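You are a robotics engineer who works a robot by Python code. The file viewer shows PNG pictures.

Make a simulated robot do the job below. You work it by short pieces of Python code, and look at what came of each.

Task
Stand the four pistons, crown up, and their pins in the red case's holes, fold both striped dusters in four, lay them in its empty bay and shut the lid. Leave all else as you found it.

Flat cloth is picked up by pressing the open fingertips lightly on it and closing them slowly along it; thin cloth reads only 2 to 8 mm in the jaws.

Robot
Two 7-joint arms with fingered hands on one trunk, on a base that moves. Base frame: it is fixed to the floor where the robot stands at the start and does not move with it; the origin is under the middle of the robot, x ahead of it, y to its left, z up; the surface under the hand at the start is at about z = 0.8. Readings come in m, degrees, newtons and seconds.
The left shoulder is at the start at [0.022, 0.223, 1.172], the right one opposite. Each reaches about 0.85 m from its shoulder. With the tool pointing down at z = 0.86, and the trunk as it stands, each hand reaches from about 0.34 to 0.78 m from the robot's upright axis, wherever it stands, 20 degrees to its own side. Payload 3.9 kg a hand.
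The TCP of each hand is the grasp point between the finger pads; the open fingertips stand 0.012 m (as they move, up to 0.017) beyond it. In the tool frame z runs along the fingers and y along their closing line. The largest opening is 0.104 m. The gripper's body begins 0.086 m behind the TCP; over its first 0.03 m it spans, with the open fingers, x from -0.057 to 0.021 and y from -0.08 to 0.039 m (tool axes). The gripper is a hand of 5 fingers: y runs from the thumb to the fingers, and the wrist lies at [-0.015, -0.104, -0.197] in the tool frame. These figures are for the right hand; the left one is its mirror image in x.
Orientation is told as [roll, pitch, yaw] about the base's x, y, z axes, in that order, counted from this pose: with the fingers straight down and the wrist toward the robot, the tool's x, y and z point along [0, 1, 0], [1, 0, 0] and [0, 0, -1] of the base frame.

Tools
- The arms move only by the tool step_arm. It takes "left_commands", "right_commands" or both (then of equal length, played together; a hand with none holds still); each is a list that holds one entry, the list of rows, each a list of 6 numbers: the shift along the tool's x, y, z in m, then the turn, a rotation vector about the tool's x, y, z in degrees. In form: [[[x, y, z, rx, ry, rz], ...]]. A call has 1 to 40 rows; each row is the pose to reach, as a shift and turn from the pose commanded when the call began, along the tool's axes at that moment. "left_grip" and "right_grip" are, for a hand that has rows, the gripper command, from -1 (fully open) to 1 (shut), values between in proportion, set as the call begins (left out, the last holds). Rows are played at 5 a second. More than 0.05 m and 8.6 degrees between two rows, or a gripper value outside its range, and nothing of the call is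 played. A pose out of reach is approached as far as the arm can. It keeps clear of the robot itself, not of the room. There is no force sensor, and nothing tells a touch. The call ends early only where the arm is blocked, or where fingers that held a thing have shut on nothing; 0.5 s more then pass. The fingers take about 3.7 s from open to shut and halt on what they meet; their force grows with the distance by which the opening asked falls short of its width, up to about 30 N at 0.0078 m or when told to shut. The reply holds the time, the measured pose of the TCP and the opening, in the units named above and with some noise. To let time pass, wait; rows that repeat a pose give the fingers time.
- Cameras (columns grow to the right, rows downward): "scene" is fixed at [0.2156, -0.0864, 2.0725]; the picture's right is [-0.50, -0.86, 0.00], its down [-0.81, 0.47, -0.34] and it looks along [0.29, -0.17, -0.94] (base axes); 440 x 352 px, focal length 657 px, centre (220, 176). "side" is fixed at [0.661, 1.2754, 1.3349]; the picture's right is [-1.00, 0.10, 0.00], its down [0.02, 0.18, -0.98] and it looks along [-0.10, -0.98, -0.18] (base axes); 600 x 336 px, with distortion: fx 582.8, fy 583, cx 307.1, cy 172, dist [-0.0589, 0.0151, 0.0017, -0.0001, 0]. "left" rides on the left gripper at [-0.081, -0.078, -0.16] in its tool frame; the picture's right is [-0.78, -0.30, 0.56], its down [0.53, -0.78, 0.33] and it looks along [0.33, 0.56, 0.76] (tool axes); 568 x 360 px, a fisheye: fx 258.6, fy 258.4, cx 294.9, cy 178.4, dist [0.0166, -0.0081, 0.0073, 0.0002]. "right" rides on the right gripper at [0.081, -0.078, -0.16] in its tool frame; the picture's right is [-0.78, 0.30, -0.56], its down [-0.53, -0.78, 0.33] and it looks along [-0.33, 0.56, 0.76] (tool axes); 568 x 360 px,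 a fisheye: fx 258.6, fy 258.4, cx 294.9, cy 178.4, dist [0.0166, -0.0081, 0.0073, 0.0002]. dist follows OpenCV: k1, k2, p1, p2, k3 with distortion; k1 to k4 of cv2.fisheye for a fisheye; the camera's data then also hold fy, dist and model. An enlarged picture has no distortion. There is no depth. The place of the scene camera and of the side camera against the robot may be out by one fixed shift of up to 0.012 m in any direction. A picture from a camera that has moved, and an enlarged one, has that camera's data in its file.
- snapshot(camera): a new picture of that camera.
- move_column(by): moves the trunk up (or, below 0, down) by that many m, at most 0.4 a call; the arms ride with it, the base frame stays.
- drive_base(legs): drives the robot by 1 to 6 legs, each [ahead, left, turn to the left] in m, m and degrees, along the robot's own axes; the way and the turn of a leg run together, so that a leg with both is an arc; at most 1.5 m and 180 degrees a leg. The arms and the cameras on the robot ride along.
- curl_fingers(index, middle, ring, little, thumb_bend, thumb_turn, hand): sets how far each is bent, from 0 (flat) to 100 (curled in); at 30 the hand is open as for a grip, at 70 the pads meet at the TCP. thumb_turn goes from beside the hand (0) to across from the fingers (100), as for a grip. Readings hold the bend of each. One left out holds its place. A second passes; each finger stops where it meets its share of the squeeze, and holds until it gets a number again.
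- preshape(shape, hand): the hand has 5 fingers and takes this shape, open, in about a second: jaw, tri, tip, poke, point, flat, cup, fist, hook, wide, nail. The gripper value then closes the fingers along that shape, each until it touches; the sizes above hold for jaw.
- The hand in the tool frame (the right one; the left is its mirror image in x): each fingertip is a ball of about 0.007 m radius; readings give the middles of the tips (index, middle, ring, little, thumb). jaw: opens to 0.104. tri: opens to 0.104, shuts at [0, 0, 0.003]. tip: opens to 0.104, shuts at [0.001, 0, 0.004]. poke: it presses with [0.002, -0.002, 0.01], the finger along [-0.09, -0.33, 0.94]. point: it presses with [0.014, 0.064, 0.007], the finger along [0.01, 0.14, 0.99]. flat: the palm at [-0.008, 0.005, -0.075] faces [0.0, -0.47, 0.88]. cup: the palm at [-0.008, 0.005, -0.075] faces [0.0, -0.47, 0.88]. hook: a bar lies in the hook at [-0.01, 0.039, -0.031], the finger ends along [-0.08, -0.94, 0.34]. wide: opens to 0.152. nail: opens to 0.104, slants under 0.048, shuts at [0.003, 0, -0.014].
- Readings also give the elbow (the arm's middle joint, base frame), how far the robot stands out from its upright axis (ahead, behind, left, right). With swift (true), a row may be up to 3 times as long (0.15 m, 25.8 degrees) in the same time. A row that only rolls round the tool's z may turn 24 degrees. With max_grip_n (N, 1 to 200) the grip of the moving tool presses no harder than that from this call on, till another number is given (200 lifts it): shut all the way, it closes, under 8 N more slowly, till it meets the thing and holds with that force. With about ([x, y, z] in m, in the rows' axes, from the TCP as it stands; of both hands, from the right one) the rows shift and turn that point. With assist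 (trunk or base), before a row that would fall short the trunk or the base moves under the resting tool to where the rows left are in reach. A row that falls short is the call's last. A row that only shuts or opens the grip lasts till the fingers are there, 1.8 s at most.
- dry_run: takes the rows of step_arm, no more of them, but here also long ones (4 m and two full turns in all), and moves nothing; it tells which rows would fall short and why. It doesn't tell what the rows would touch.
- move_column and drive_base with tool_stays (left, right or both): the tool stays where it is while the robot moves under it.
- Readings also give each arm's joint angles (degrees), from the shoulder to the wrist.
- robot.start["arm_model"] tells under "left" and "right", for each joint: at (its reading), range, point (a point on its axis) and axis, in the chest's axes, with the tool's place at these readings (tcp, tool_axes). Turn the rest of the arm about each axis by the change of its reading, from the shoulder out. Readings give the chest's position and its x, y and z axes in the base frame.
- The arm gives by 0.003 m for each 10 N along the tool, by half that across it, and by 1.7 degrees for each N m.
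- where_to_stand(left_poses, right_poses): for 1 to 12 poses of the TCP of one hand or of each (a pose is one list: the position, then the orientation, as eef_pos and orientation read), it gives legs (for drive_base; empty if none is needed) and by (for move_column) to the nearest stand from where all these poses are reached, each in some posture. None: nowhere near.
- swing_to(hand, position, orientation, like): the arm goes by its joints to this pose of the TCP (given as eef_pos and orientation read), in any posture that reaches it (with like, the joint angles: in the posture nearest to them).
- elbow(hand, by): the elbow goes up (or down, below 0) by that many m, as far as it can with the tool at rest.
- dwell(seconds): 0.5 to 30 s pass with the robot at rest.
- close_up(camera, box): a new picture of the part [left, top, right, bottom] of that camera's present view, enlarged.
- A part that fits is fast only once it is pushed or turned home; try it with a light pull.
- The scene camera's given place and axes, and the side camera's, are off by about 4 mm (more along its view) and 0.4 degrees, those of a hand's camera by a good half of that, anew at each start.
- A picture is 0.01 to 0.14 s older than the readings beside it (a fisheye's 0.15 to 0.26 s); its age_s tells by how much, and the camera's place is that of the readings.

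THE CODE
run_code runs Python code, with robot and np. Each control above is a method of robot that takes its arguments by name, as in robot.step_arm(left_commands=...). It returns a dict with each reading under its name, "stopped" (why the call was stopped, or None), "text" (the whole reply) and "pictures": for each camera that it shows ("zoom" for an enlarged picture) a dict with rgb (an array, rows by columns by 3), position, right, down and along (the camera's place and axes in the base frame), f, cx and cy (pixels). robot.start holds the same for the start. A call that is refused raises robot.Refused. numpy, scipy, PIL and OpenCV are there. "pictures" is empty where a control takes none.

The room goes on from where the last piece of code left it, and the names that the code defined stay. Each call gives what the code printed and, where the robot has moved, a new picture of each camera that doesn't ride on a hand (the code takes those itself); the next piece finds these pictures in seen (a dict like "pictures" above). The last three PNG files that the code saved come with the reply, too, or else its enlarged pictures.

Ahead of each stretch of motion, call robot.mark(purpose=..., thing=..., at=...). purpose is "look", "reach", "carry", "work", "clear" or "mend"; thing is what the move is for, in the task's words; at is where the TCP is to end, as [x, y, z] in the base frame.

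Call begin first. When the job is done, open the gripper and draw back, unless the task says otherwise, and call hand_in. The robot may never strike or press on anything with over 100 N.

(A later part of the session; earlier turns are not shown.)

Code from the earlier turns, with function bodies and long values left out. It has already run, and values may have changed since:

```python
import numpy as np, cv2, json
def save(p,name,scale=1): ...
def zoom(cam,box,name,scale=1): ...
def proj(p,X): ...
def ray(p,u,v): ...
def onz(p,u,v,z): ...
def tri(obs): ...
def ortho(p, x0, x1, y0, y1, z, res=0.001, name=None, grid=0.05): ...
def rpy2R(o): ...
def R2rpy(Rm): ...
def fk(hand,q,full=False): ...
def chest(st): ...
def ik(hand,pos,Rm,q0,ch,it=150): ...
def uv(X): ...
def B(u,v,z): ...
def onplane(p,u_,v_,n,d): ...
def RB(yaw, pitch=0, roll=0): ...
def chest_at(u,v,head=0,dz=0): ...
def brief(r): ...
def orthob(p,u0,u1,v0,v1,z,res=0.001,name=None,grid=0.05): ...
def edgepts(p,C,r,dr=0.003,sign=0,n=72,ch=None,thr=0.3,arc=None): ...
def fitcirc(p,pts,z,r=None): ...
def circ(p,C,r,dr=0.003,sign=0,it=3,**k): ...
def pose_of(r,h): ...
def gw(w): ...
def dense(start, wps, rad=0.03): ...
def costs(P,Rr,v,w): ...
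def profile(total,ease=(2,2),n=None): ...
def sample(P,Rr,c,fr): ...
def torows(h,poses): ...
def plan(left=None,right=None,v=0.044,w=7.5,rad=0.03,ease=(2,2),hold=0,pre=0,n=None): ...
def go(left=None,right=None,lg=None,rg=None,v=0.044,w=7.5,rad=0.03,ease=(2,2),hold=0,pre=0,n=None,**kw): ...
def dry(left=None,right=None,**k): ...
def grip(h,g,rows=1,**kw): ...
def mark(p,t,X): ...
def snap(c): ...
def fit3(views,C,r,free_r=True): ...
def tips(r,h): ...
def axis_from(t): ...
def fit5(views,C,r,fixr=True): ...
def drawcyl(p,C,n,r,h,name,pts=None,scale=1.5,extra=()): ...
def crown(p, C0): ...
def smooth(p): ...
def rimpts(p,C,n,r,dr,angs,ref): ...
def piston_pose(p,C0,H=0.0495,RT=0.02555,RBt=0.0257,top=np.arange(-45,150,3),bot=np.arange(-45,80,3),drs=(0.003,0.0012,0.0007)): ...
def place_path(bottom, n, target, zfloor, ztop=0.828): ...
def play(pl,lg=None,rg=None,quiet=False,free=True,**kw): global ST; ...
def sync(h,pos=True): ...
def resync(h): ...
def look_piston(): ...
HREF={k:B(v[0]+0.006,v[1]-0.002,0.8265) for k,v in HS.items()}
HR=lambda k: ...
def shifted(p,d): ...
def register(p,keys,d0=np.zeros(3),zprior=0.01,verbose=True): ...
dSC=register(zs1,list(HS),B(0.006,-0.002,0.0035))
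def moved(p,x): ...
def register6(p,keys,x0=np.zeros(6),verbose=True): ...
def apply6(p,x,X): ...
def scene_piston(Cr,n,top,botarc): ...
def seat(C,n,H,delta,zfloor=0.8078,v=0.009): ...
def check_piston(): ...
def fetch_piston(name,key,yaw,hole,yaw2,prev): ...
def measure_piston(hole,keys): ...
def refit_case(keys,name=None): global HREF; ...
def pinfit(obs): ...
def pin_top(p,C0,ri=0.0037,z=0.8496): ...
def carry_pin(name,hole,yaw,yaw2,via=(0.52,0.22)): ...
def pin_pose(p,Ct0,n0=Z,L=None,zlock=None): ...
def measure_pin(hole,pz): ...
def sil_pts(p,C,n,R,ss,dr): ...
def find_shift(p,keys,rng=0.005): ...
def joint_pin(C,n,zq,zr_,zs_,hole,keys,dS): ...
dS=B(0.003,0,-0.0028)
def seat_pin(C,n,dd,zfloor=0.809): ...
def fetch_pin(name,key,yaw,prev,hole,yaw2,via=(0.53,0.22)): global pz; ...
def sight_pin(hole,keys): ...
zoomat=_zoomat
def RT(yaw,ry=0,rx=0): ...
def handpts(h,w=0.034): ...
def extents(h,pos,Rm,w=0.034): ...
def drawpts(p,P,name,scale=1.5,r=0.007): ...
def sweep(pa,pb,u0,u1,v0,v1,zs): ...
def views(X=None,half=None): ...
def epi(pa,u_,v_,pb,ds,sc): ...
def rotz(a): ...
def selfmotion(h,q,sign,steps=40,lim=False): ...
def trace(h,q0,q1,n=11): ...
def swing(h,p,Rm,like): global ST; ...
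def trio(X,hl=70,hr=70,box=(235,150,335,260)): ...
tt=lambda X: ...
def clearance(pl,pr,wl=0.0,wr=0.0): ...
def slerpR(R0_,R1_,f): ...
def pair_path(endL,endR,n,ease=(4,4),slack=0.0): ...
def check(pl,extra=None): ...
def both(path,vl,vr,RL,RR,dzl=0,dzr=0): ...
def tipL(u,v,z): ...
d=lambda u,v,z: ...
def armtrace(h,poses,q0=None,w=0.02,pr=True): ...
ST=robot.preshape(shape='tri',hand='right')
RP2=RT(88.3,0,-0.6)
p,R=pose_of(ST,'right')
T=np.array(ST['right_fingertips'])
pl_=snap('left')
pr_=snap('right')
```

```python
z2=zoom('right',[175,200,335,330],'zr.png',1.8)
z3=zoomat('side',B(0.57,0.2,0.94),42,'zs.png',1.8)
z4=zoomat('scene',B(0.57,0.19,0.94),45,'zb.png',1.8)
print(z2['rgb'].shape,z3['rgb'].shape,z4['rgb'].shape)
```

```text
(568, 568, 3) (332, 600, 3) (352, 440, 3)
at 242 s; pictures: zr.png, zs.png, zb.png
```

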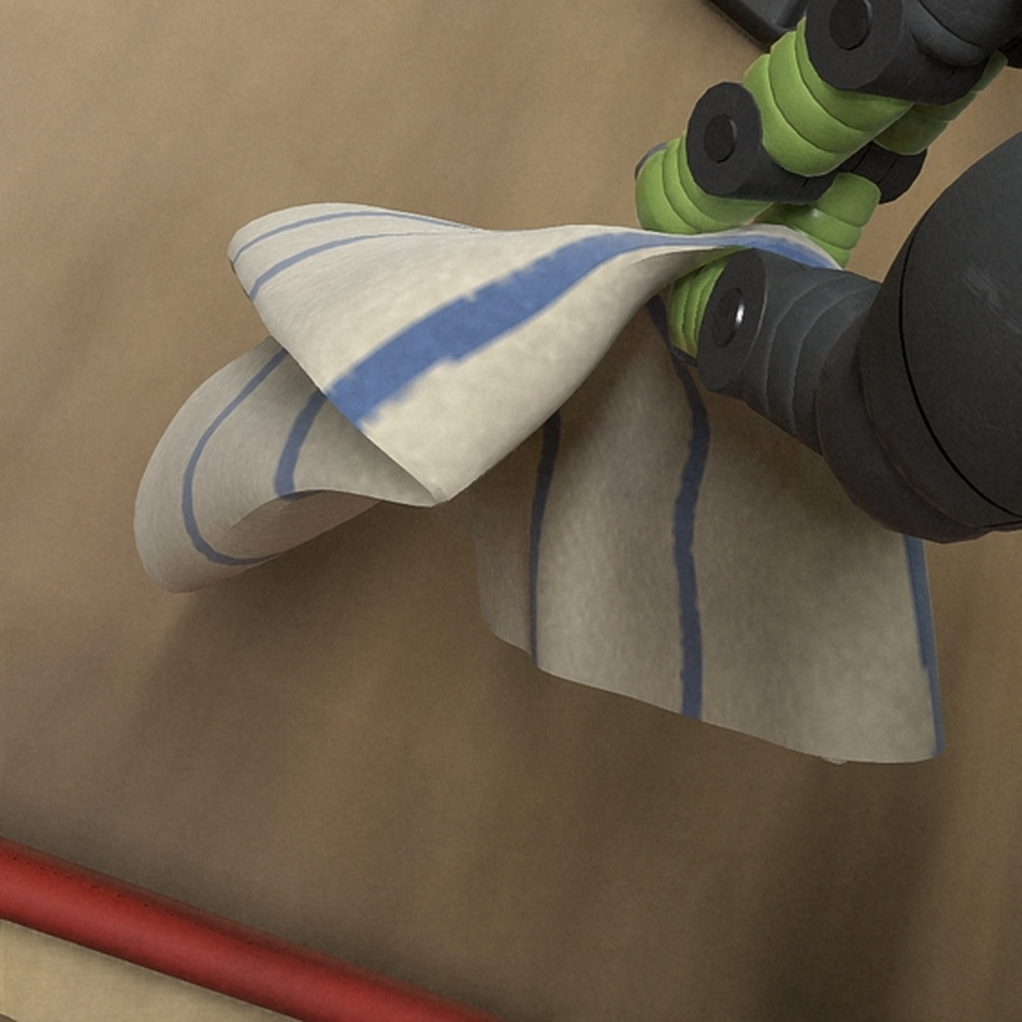

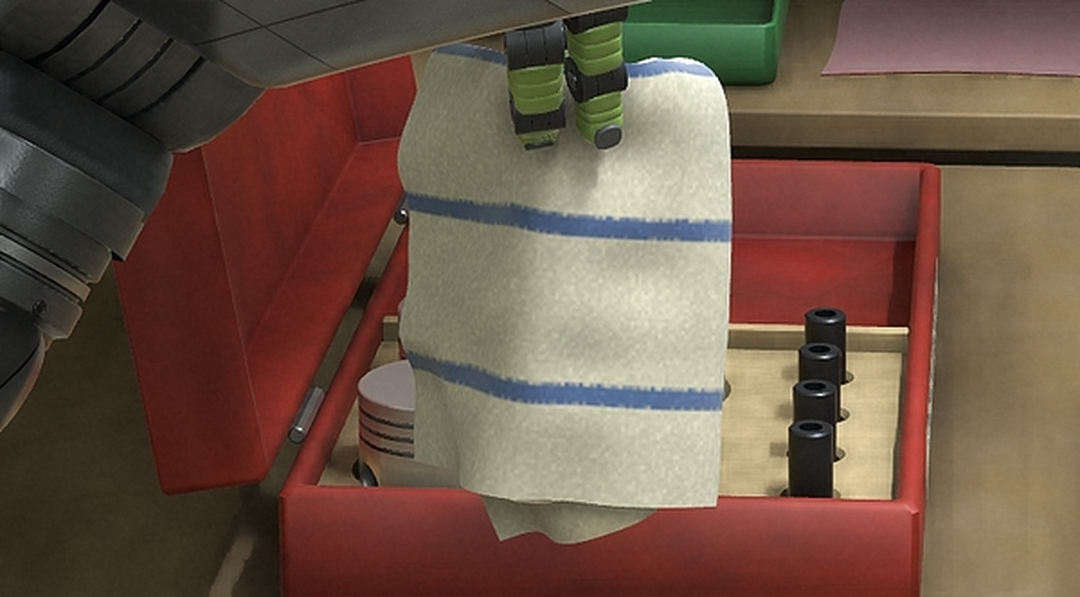

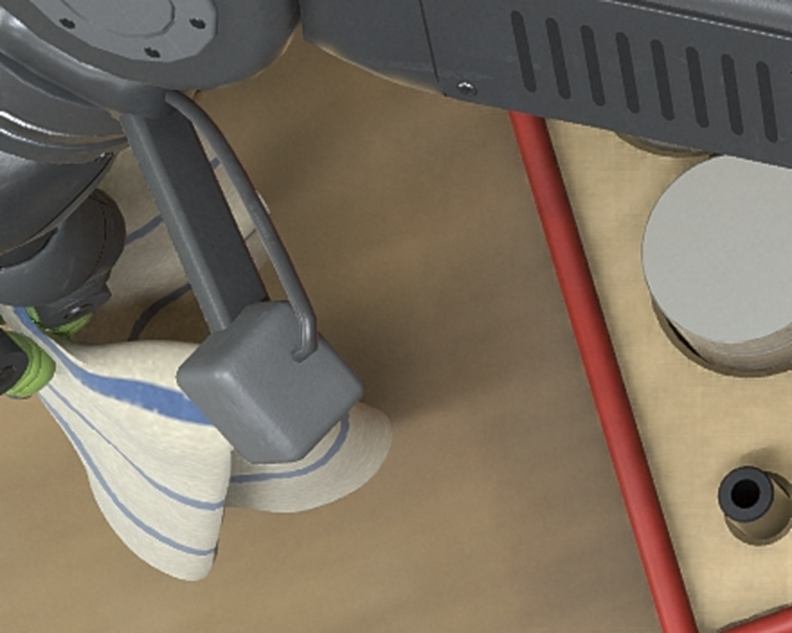

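```python
zs_=shifted(z3,dS); zb_=shifted(z4,dSC); zr_=shifted(z2,B(0.003,0.002,0)-B(0,0,0))
for nm,a,b in [('E',(717,505),(207,578))]:
    X,r=tri([(zs_,a[0]/1.8,a[1]/1.8),(zb_,b[0]/1.8,b[1]/1.8)]); print(nm,uv(X).round(4),np.round(r,4))
X,r=tri([(zr_,165/1.8,585/1.8),(zb_,390/1.8,435/1.8)]); print('lobe',uv(X).round(4),np.round(r,4))
print(HREF)
def pclear(h,p,R,w):
    P=handpts(h,w); X=np.array([uv(p+R@q[:3]) for q in P]); r=P[:,3]; out={}
    def box(lo,hi): 
        d=np.maximum(np.maximum(np.array(lo)-X,X-np.array(hi)),0); return round(float((np.linalg.norm(d,axis=1)-r).min()),4)
    out['div']=box((0.47,-0.078,0.8),(0.66,0.1,0.832)); out['pist']=box((0.53,-0.058,0.8),(0.66,0.09,0.858)); out['rwall']=box((0.465,-0.277,0.8),(0.67,-0.265,0.838)); out['floor']=round(float((X[:,2]-r).min()-0.808),4)
    out['lid']=box((0.66,-0.277,0.8),(0.8,0.102,1.05)); out['front']=box((0.46,-0.277,0.8),(0.472,0.102,0.838))
    return out
for rx in (15,25,35):
    for w in (0.0,0.035):
        print(rx,w,pclear('right',B(0.5625,-0.137,0.83),RT(90,0,rx),w))
```

```text
E [0.5232 0.2018 0.8763] [0.0005 0.0005]
lobe [0.5364 0.1403 0.9094] [0.0033 0.0033]
{'p1': array([ 0.50358409, -0.00878788,  0.8265    ]), 'p2': array([ 0.49699301, -0.04621405,  0.8265    ]), 'p3': array([ 0.49028696, -0.08372256,  0.8265    ]), 'p4': array([ 0.48367957, -0.12124739,  0.8265    ]), 'BL': array([ 0.62576891, -0.0477331 ,  0.8265    ]), 'BR': array([ 0.61172086, -0.12659793,  0.8265    ]), 'FL': array([ 0.56167069, -0.03632834,  0.8265    ]), 'FR': array([ 0.547705  , -0.11530814,  0.8265    ])}
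15 0.0 {'div': 0.0204, 'pist': 0.0333, 'rwall': 0.1096, 'floor': 0.0093, 'lid': 0.0325, 'front': 0.0735}
15 0.035 {'div': 0.0134, 'pist': 0.021, 'rwall': 0.0934, 'floor': 0.0048, 'lid': 0.0325, 'front': 0.0731}
25 0.0 {'div': 0.0139, 'pist': 0.0244, 'rwall': 0.1134, 'floor': 0.0084, 'lid': 0.0325, 'front': 0.0729}
25 0.035 {'div': 0.0063, 'pist': 0.0172, 'rwall': 0.098, 'floor': 0.001, 'lid': 0.0325, 'front': 0.0718}
35 0.0 {'div': 0.009, 'pist': 0.01, 'rwall': 0.1141, 'floor': 0.0077, 'lid': 0.0325, 'front': 0.0719}
35 0.035 {'div': -0.0023, 'pist': 0.01, 'rwall': 0.0999, 'floor': -0.0023, 'lid': 0.0325, 'front': 0.0715}
at 242 s; pictures: none, as the robot has not moved
```

```python
RBY=RT(90,0,22)
pl=plan(right=[(B(0.563,0.10,1.025),RT(90,0,4),0.05),(B(0.5625,-0.14,1.025),RT(90,0,16),0.06),(B(0.5625,-0.245,0.975),RBY)],v=0.04,ease=(3,5))
print(len(pl['right'])); check(pl)
play(pl)
print([l for l in ST['text'].split('\n') if 'stands out' in l or 'elbow' in l])
pr_=snap('right'); save(pr_,'r.png',2)
z3=zoomat('side',B(0.56,-0.24,0.89),45,'zs.png',1.5)
z4=zoomat('scene',B(0.56,-0.2,0.87),80,'zb.png',1.8)
```

```text
16
min clearance 0.138
every row is in reach
right 16 rows -> [ 0.562  -0.2452  0.9761] err mm [-0.5 -0.2  1.1] deg [-0.  -0.1  0. ] w 0.0 q [105, 66, -104, 69, 110, -89, -88]
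['left_elbow: [0.513, 0.525, 1.196]', 'right_elbow: [0.229, -0.296, 1.2]', 'stands out: [0.69, 0.37, 0.42, 0.58]']
at 246 s; pictures: scene, side, r.png, zs.png, zb.png
```

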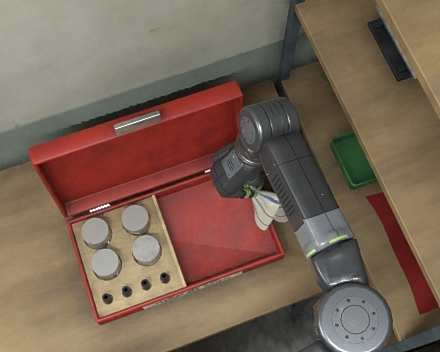

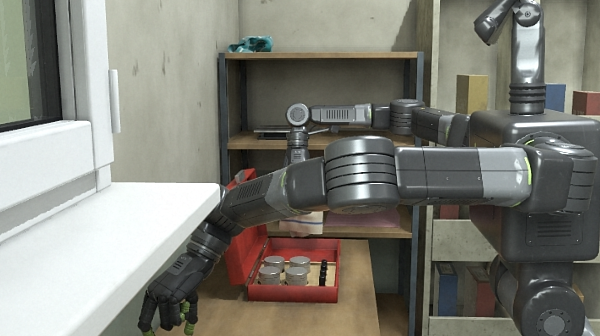

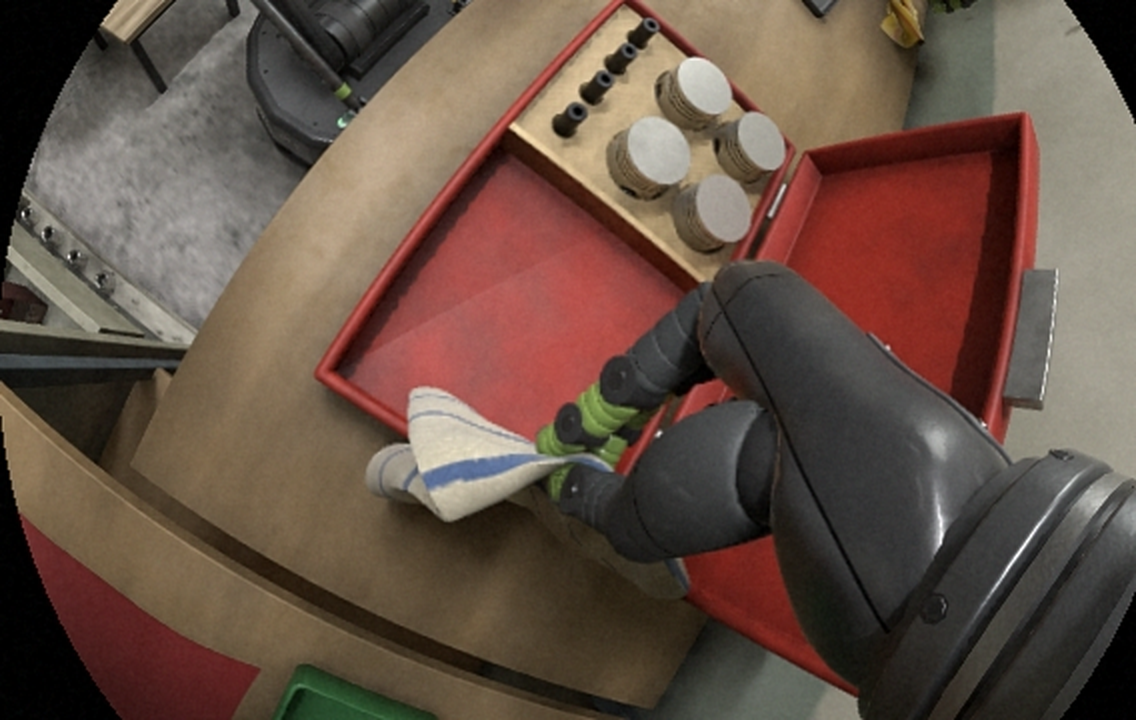

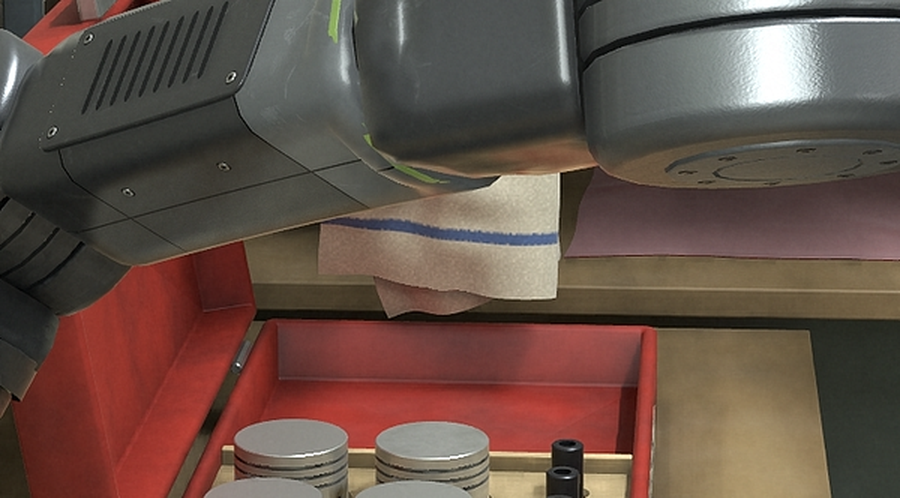

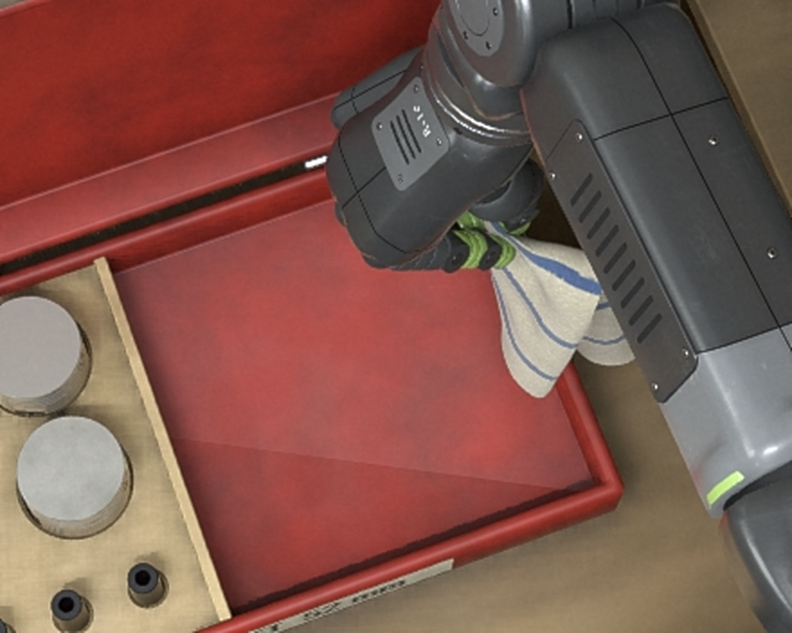

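```python
zs_=shifted(z3,dS); zb_=shifted(z4,dSC)
X,r=tri([(zs_,556/1.5,298/1.5),(zb_,545/1.8,396/1.8)]); print('E',uv(X).round(4),np.round(r,4))
for nm,(x,y) in [('low',(390,317)),('low2',(445,316)),('Lfar',(320,275))]:
    D=ray(zs_,x/1.5,y/1.5); o=np.array(zs_['position'])
    for vv in(-0.25,-0.29):
        t=(vv-uv(o)[1])/(uv(o+D)[1]-uv(o)[1]); print(nm,uv(o+t*D).round(3))
for nm,(x,y),z in [('FR inner',(600,485),0.838),('div front',(228,615),0.832),('div back',(106,262),0.832),('floor BL',(116,272),0.808),('rim front at div',(235,622),0.838)]:
    print(nm,uv(onz(zb_,x/1.8,y/1.8,z)).round(4))
orthob(pr_,0.43,0.70,-0.33,0.0,0.838,0.0005,'or.png',0.05)
```

```text
E [ 0.5088 -0.2563  0.8585] [0.0002 0.0002]
low [ 0.595 -0.25   0.849]
low [ 0.599 -0.29   0.837]
low2 [ 0.566 -0.25   0.85 ]
low2 [ 0.569 -0.29   0.838]
Lfar [ 0.632 -0.25   0.871]
Lfar [ 0.636 -0.29   0.859]
FR inner [ 0.4623 -0.2673  0.838 ]
div front [ 0.4699 -0.0772  0.832 ]
div back [ 0.6592 -0.0819  0.832 ]
floor BL [ 0.6605 -0.0854  0.808 ]
rim front at div [ 0.4644 -0.079   0.838 ]
at 246 s; pictures: or.png
```

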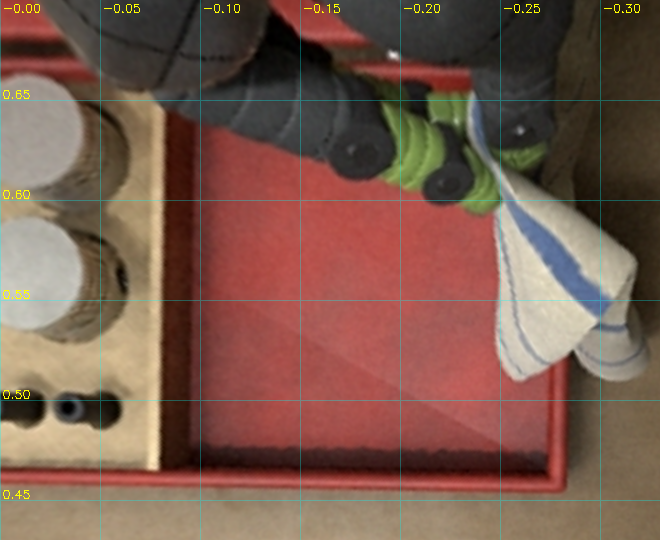

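```python
mark('carry','white duster',B(0.561,-0.138,0.832))
go(right=[(B(0.562,-0.238,0.938),RBY,0.015),(B(0.561,-0.19,0.89),RBY,0.03),(B(0.561,-0.138,0.833),RBY)],v=0.016,ease=(2,3),free=False)
pr_=snap('right'); save(pr_,'r.png',2)
z3=zoomat('side',B(0.56,-0.17,0.85),45,'zs.png',1.5)
z4=zoomat('scene',B(0.56,-0.18,0.83),75,'zb.png',1.8)
```

```text
right 14 rows -> [ 0.5608 -0.1381  0.834 ] err mm [-0.2 -0.1  1. ] deg [-0.1 -0.1 -0.1] w 0.0 q [90, 61, -108, 82, 107, -66, -75]
at 250 s; pictures: scene, side, r.png, zs.png, zb.png
```

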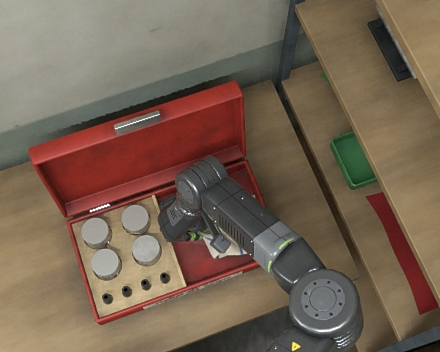

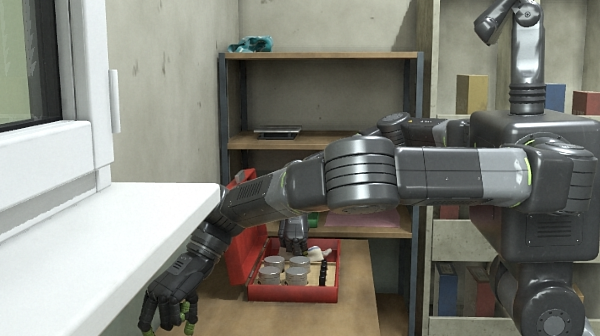

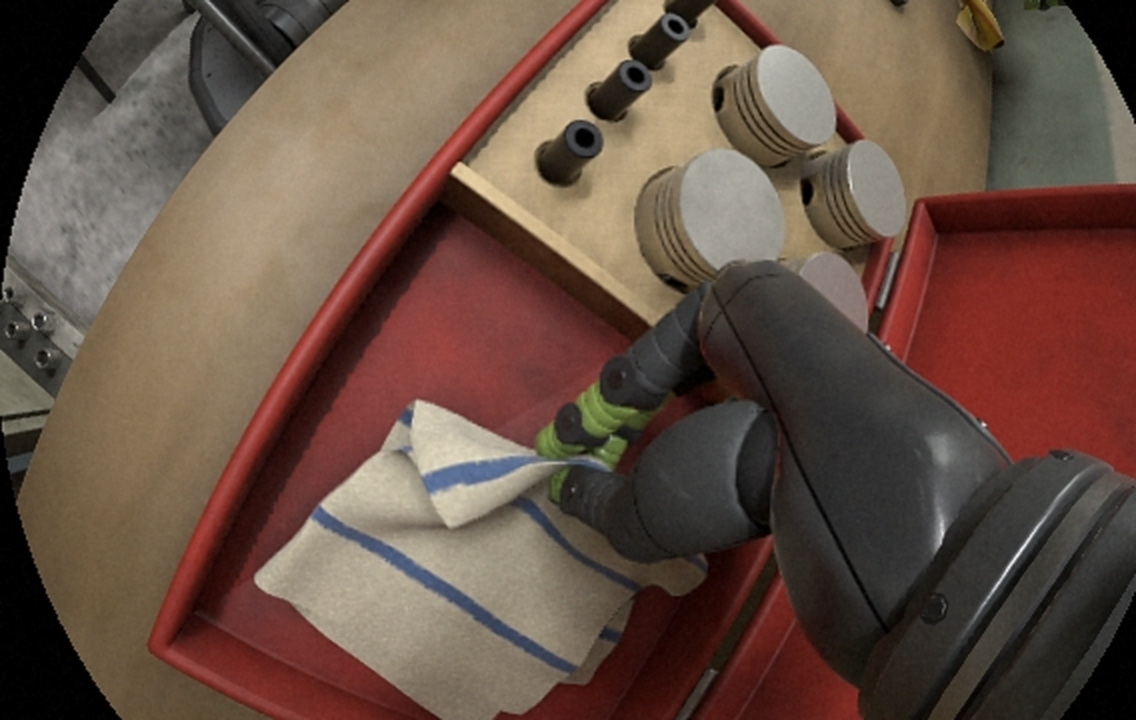

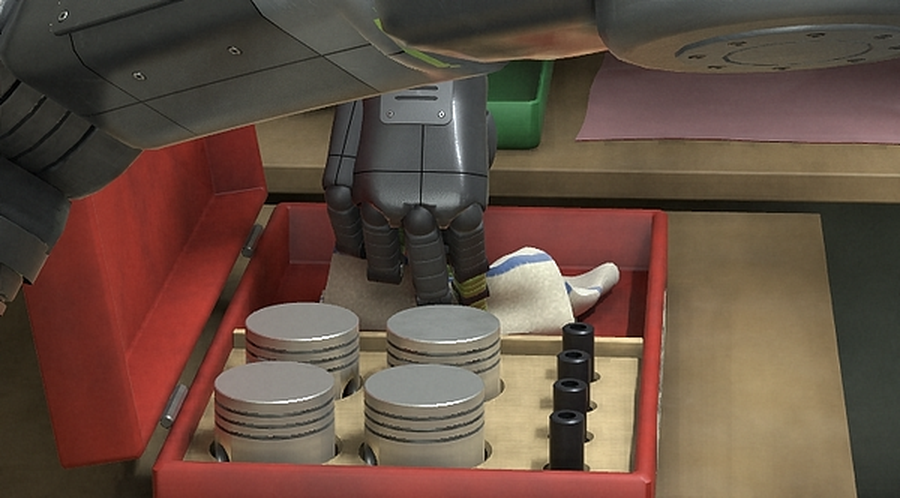

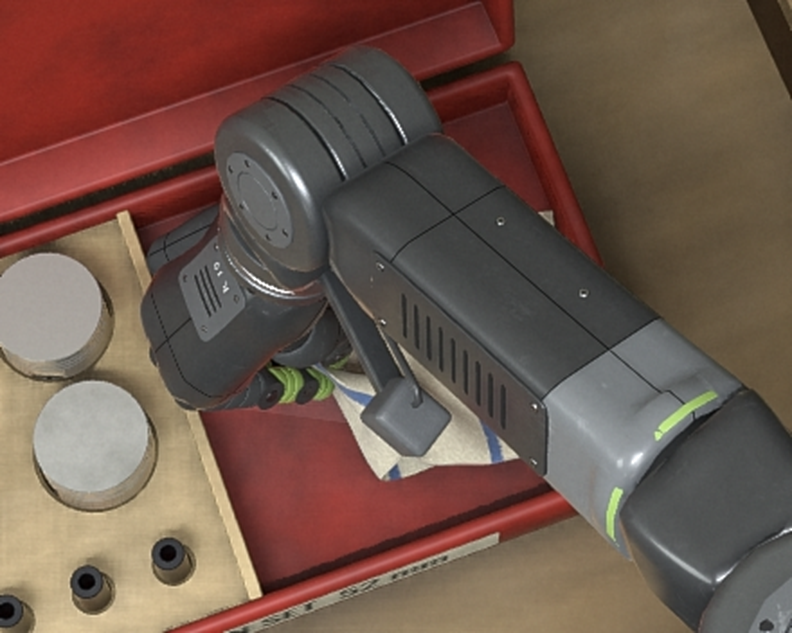

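```python
orthob(pr_,0.43,0.70,-0.33,0.0,0.814,0.0005,'or.png',0.05)
z2=zoom('right',[110,180,370,360],'zr.png',1.8)
```

```text
at 250 s; pictures: or.png, zr.png
```

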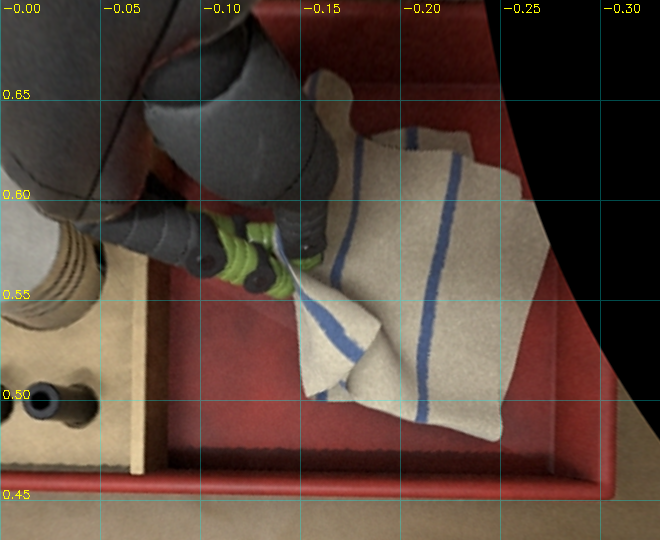

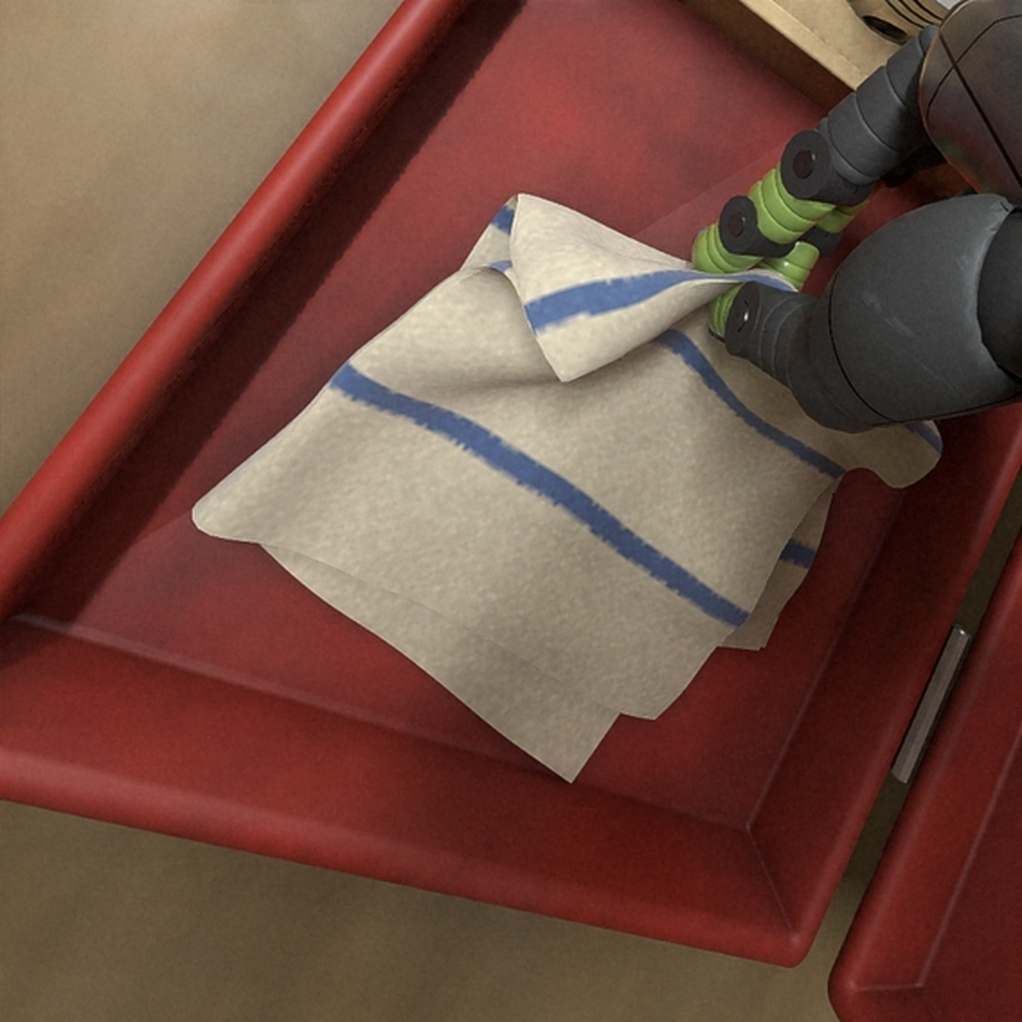

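```python
P1=[(B(0.561,-0.134,0.833),RT(90,0,21)),(B(0.561,-0.127,0.833),RT(90,0,19)),(B(0.561,-0.123,0.833),RT(90,0,17))]
P2=[(B(0.561,-0.123,0.834),RT(90,0,14)),(B(0.561,-0.123,0.835),RT(90,0,10)),(B(0.561,-0.123,0.836),RT(90,0,6)),(B(0.561,-0.122,0.837),RT(90,0,3)),(B(0.561,-0.118,0.838),RT(90,0,0)),(B(0.561,-0.111,0.842),RT(90,0,-3)),(B(0.561,-0.104,0.852),RT(90,0,-4)),(B(0.561,-0.098,0.872),RT(90,0,-4)),(B(0.561,-0.09,0.90),RT(90,0,-3)),(B(0.561,-0.075,0.925),RT(90,0,0)),(B(0.561,-0.065,0.935),RT(90,0,0))]
for p,R in P1: print(pclear('right',p,R,0.0))
for i,(p,R) in enumerate(P2): print(pclear('right',p,R,min(0.026,0.006*(i+1))))
```

```text
{'div': 0.0161, 'pist': 0.0282, 'rwall': 0.1152, 'floor': 0.0118, 'lid': 0.0341, 'front': 0.072}
{'div': 0.0134, 'pist': 0.0219, 'rwall': 0.1213, 'floor': 0.0119, 'lid': 0.0341, 'front': 0.072}
{'div': 0.0132, 'pist': 0.0185, 'rwall': 0.1245, 'floor': 0.0121, 'lid': 0.034, 'front': 0.072}
{'div': 0.0155, 'pist': 0.0196, 'rwall': 0.1207, 'floor': 0.0127, 'lid': 0.034, 'front': 0.0721}
{'div': 0.0144, 'pist': 0.0213, 'rwall': 0.1165, 'floor': 0.0138, 'lid': 0.034, 'front': 0.0722}
{'div': 0.0139, 'pist': 0.0222, 'rwall': 0.1122, 'floor': 0.0153, 'lid': 0.034, 'front': 0.0724}
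{'div': 0.0132, 'pist': 0.0212, 'rwall': 0.1092, 'floor': 0.017, 'lid': 0.034, 'front': 0.0727}
{'div': 0.013, 'pist': 0.0198, 'rwall': 0.1112, 'floor': 0.019, 'lid': 0.034, 'front': 0.073}
{'div': 0.0076, 'pist': 0.0147, 'rwall': 0.1177, 'floor': 0.024, 'lid': 0.034, 'front': 0.073}
{'div': 0.0113, 'pist': 0.0104, 'rwall': 0.126, 'floor': 0.0336, 'lid': 0.034, 'front': 0.0738}
{'div': 0.0304, 'pist': 0.0158, 'rwall': 0.1373, 'floor': 0.0536, 'lid': 0.0348, 'front': 0.0789}
{'div': 0.0581, 'pist': 0.0338, 'rwall': 0.1564, 'floor': 0.082, 'lid': 0.04, 'front': 0.0924}
{'div': 0.082, 'pist': 0.056, 'rwall': 0.1831, 'floor': 0.106, 'lid': 0.04, 'front': 0.1083}
{'div': 0.092, 'pist': 0.066, 'rwall': 0.1965, 'floor': 0.116, 'lid': 0.04, 'front': 0.1157}
at 250 s; pictures: none, as the robot has not moved
```

```python
play({'right':P1},free=False)
mark('clear','white duster',P2[-1][0])
play({'right':P2},rg=gw(0.026),free=False)
pr_=snap('right'); save(pr_,'r.png',2)
z2=zoomat('right',B(0.56,-0.185,0.815),85,'zr.png',1.8)
z3=zoomat('side',B(0.56,-0.17,0.84),40,'zs.png',1.5)
```

```text
right 3 rows -> [ 0.5614 -0.1231  0.8338] err mm [ 0.4 -0.1  0.8] deg [-0.2 -0.1  0. ] w 0.0 q [88, 61, -105, 81, 112, -65, -78]
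right 11 rows -> [ 0.5609 -0.0648  0.9358] err mm [-0.1  0.2  0.8] deg [ 0.2 -0.  -0.1] w 0.0265 q [93, 64, -98, 84, 128, -72, -78]
at 253 s; pictures: scene, side, r.png, zr.png, zs.png
```

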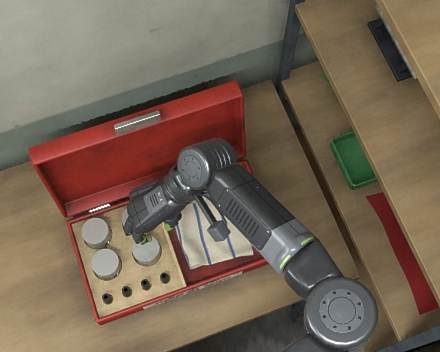

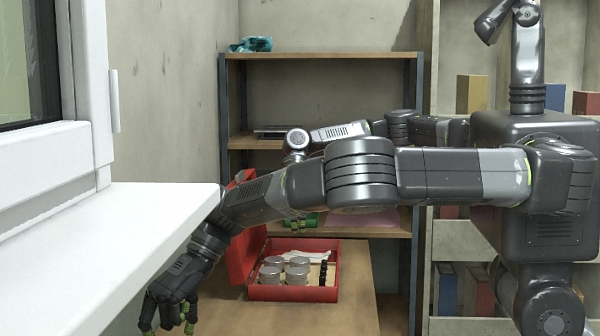

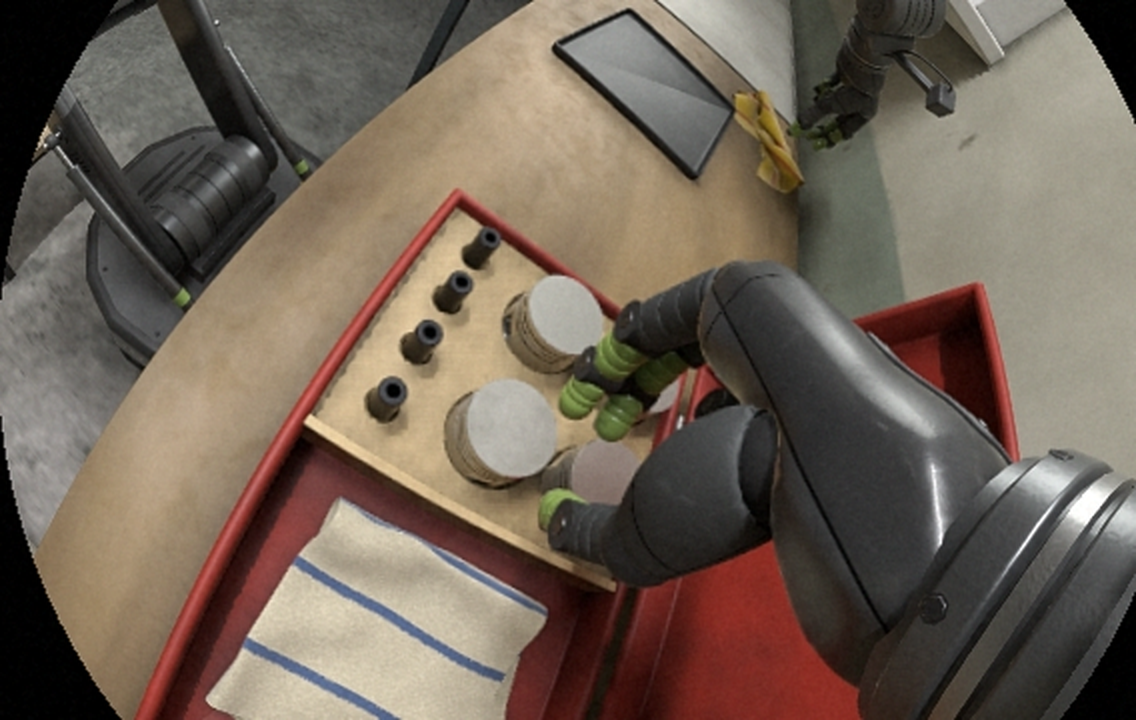

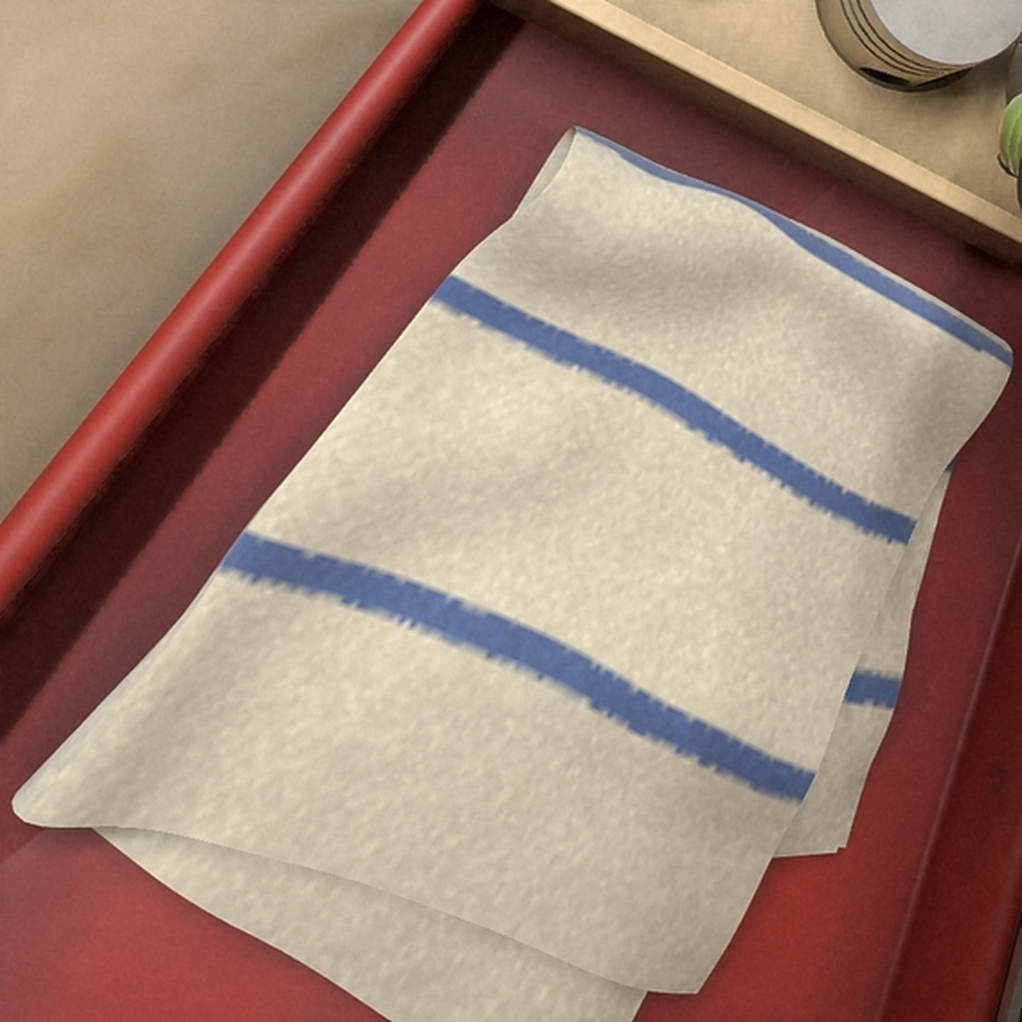

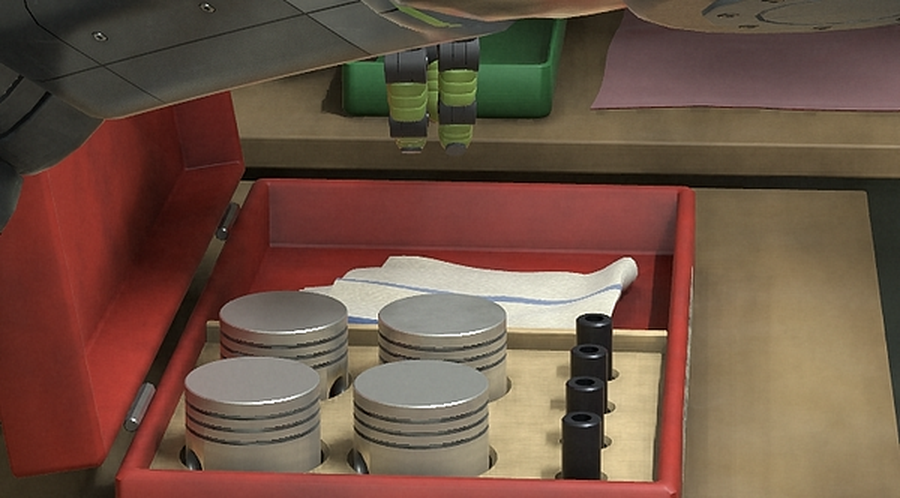

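```python
orthob(z2,0.44,0.68,-0.29,-0.06,0.812,0.0003,'or.png',0.05)
for nm,(x,y),z in [('AD',(842,851),0.810),('B',(697,992),0.813),('F',(14,805),0.82),('O',(575,128),0.82),('M',(1012,355),0.82)]:
    print(nm,uv(onz(z2,x/1.8,y/1.8,z)).round(4))
zs_=shifted(z3,dS)
for nm,(x,y) in [('C',(390,256)),('B',(349,270)),('AD',(303,286))]:
    print(nm,uv(onz(zs_,x/1.5,y/1.5,0.812)).round(4))
z4=zoomat('scene',B(0.56,-0.18,0.815),60,'zb.png',1.8)
```

```text
AD [ 0.6366 -0.2187  0.81  ]
B [ 0.6126 -0.2425  0.813 ]
F [ 0.4813 -0.2309  0.82  ]
O [ 0.4996 -0.1047  0.82  ]
M [ 0.634  -0.1117  0.82  ]
C [ 0.5972 -0.2444  0.812 ]
B [ 0.6142 -0.2227  0.812 ]
AD [ 0.6328 -0.1986  0.812 ]
at 253 s; pictures: or.png, zb.png
```

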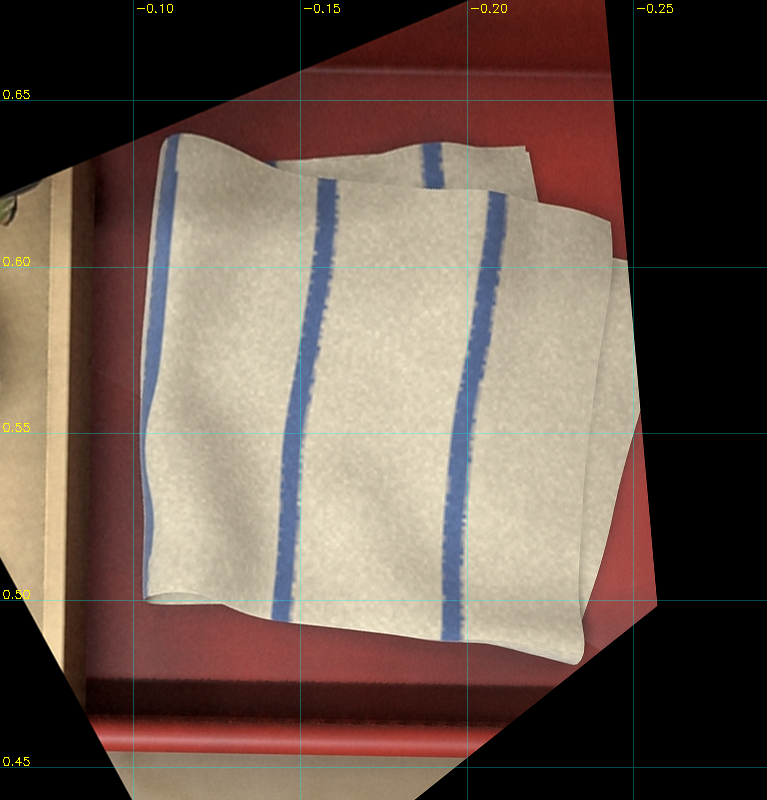

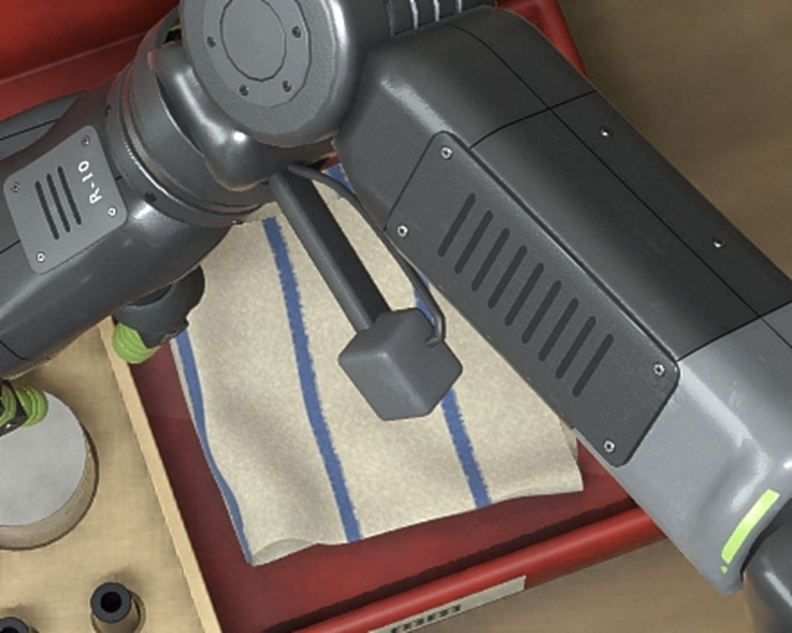

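```python
_hp=handpts
SHAPE={'left':'tri','right':'tip'}
def handpts(h,w=0.034):
    P=_hp(h,w).copy()
    if SHAPE[h]=='tip':
        s=1 if h=='left' else -1
        P[0,0]=-0.002*s; P[2,0]=-0.005*s; P[4,0]=-0.008*s
        P[1]=(0.009*s,0.0,-0.035,.008); P[3]=(0.009*s,0.012,-0.03,.009); P[5]=(0.009*s,0.03,-0.036,.009)
    return P
for yaw,ry,rx in [(0,-15,8),(15,-15,8),(25,-15,12),(-15,-15,8)]:
    Rk=RT(yaw,ry,rx); o=Rk@np.array([0.002,0.027,0.004])
    print(yaw,ry,rx)
    for t in [B(0.592,-0.254,0.816),B(0.618,-0.233,0.816)]: print('  ',pclear('right',t-o,Rk,0.04))
Rk=RT(15,-15,8); o=Rk@np.array([0.002,0.027,0.004])
armtrace('right',[(B(0.56,-0.17,0.92),RT(45,-8,4)),(B(0.592,-0.254,0.86)-o,Rk),(B(0.592,-0.254,0.816)-o,Rk)],w=0.04)
```

```text
0 -15 8
   {'div': 0.1269, 'pist': 0.1138, 'rwall': 0.004, 'floor': 0.001, 'lid': 0.0376, 'front': 0.0529}
   {'div': 0.1209, 'pist': 0.1025, 'rwall': 0.0123, 'floor': 0.001, 'lid': 0.0116, 'front': 0.0788}
15 -15 8
   {'div': 0.1375, 'pist': 0.135, 'rwall': -0.007, 'floor': 0.001, 'lid': 0.0405, 'front': 0.0534}
   {'div': 0.1245, 'pist': 0.1165, 'rwall': 0.0117, 'floor': 0.001, 'lid': 0.0145, 'front': 0.0793}
25 -15 12
   {'div': 0.1408, 'pist': 0.1487, 'rwall': -0.007, 'floor': 0.001, 'lid': 0.0317, 'front': 0.058}
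   {'div': 0.1216, 'pist': 0.1292, 'rwall': 0.0042, 'floor': 0.001, 'lid': 0.0057, 'front': 0.0838}
-15 -15 8
   {'div': 0.1219, 'pist': 0.1044, 'rwall': 0.004, 'floor': 0.001, 'lid': 0.0343, 'front': 0.0564}
   {'div': 0.1181, 'pist': 0.0966, 'rwall': 0.0117, 'floor': 0.001, 'lid': 0.0083, 'front': 0.0823}
[ 0.56 -0.17  0.92] e 0.0 q [97, 82, -104, 97, 102, -49, -37] elb [ 0.19 -0.29  1.17] hand [ 0.418 -0.274  0.907] [ 0.619 -0.118  1.174]
[ 0.567 -0.261  0.868] e 0.0 q [94, 81, -109, 93, 72, -43, 4] elb [ 0.2  -0.29  1.17] hand [ 0.433 -0.296  0.853] [ 0.619 -0.134  1.124]
[ 0.567 -0.261  0.824] e 0.0001 q [89, 78, -112, 90, 69, -36, 7] elb [ 0.21 -0.28  1.16] hand [ 0.433 -0.296  0.809] [ 0.619 -0.134  1.08 ]
at 253 s; pictures: none, as the robot has not moved
```

```python
Rk=RT(-6,-20,8); ok_=Rk@np.array([0.002,0.027,0.004])
mark('mend','white duster: square the stray corner',B(0.592,-0.254,0.816)-ok_)
ST=robot.preshape(shape='tip',hand='right')
pl=plan(right=[(B(0.56,-0.17,0.925),RT(40,-10,4),0.04),(B(0.588,-0.25,0.848)-ok_,Rk)],v=0.04,w=8,ease=(1,2))
print(len(pl['right']),min(min(pclear('right',p,R,max(0.04,0.104-0.0056*i)).values()) for i,(p,R) in enumerate(pl['right'])))
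play(pl,rg=gw(0.04))
print([l for l in ST['text'].split('\n') if 'stands out' in l])
p,R=pose_of(ST,'right'); T=np.array(ST['right_fingertips'])
for t in T[[0,1,4]]: print(t,uv(p+R@t).round(4))
pr_=snap('right'); save(pr_,'r.png',2)
orthob(pr_,0.44,0.68,-0.29,-0.06,0.810,0.0003,'or.png',0.05)
```

```text
14 0.011
right 14 rows -> [ 0.5621 -0.2467  0.857 ] err mm [ 0.  -0.2  1.1] deg [ 0.1 -0.2  0. ] w 0.0397 q [92, 76, -110, 99, 50, -58, 42]
['stands out: [0.69, 0.37, 0.42, 0.6]']
[0.0001 0.0268 0.0041] [ 0.5876 -0.252   0.8497]
[-0.0092 -0.0042 -0.0471] [ 0.5651 -0.2396  0.9046]
[-0.0001 -0.0278  0.0036] [ 0.5342 -0.2438  0.8573]
at 258 s; pictures: scene, side, r.png, or.png
```

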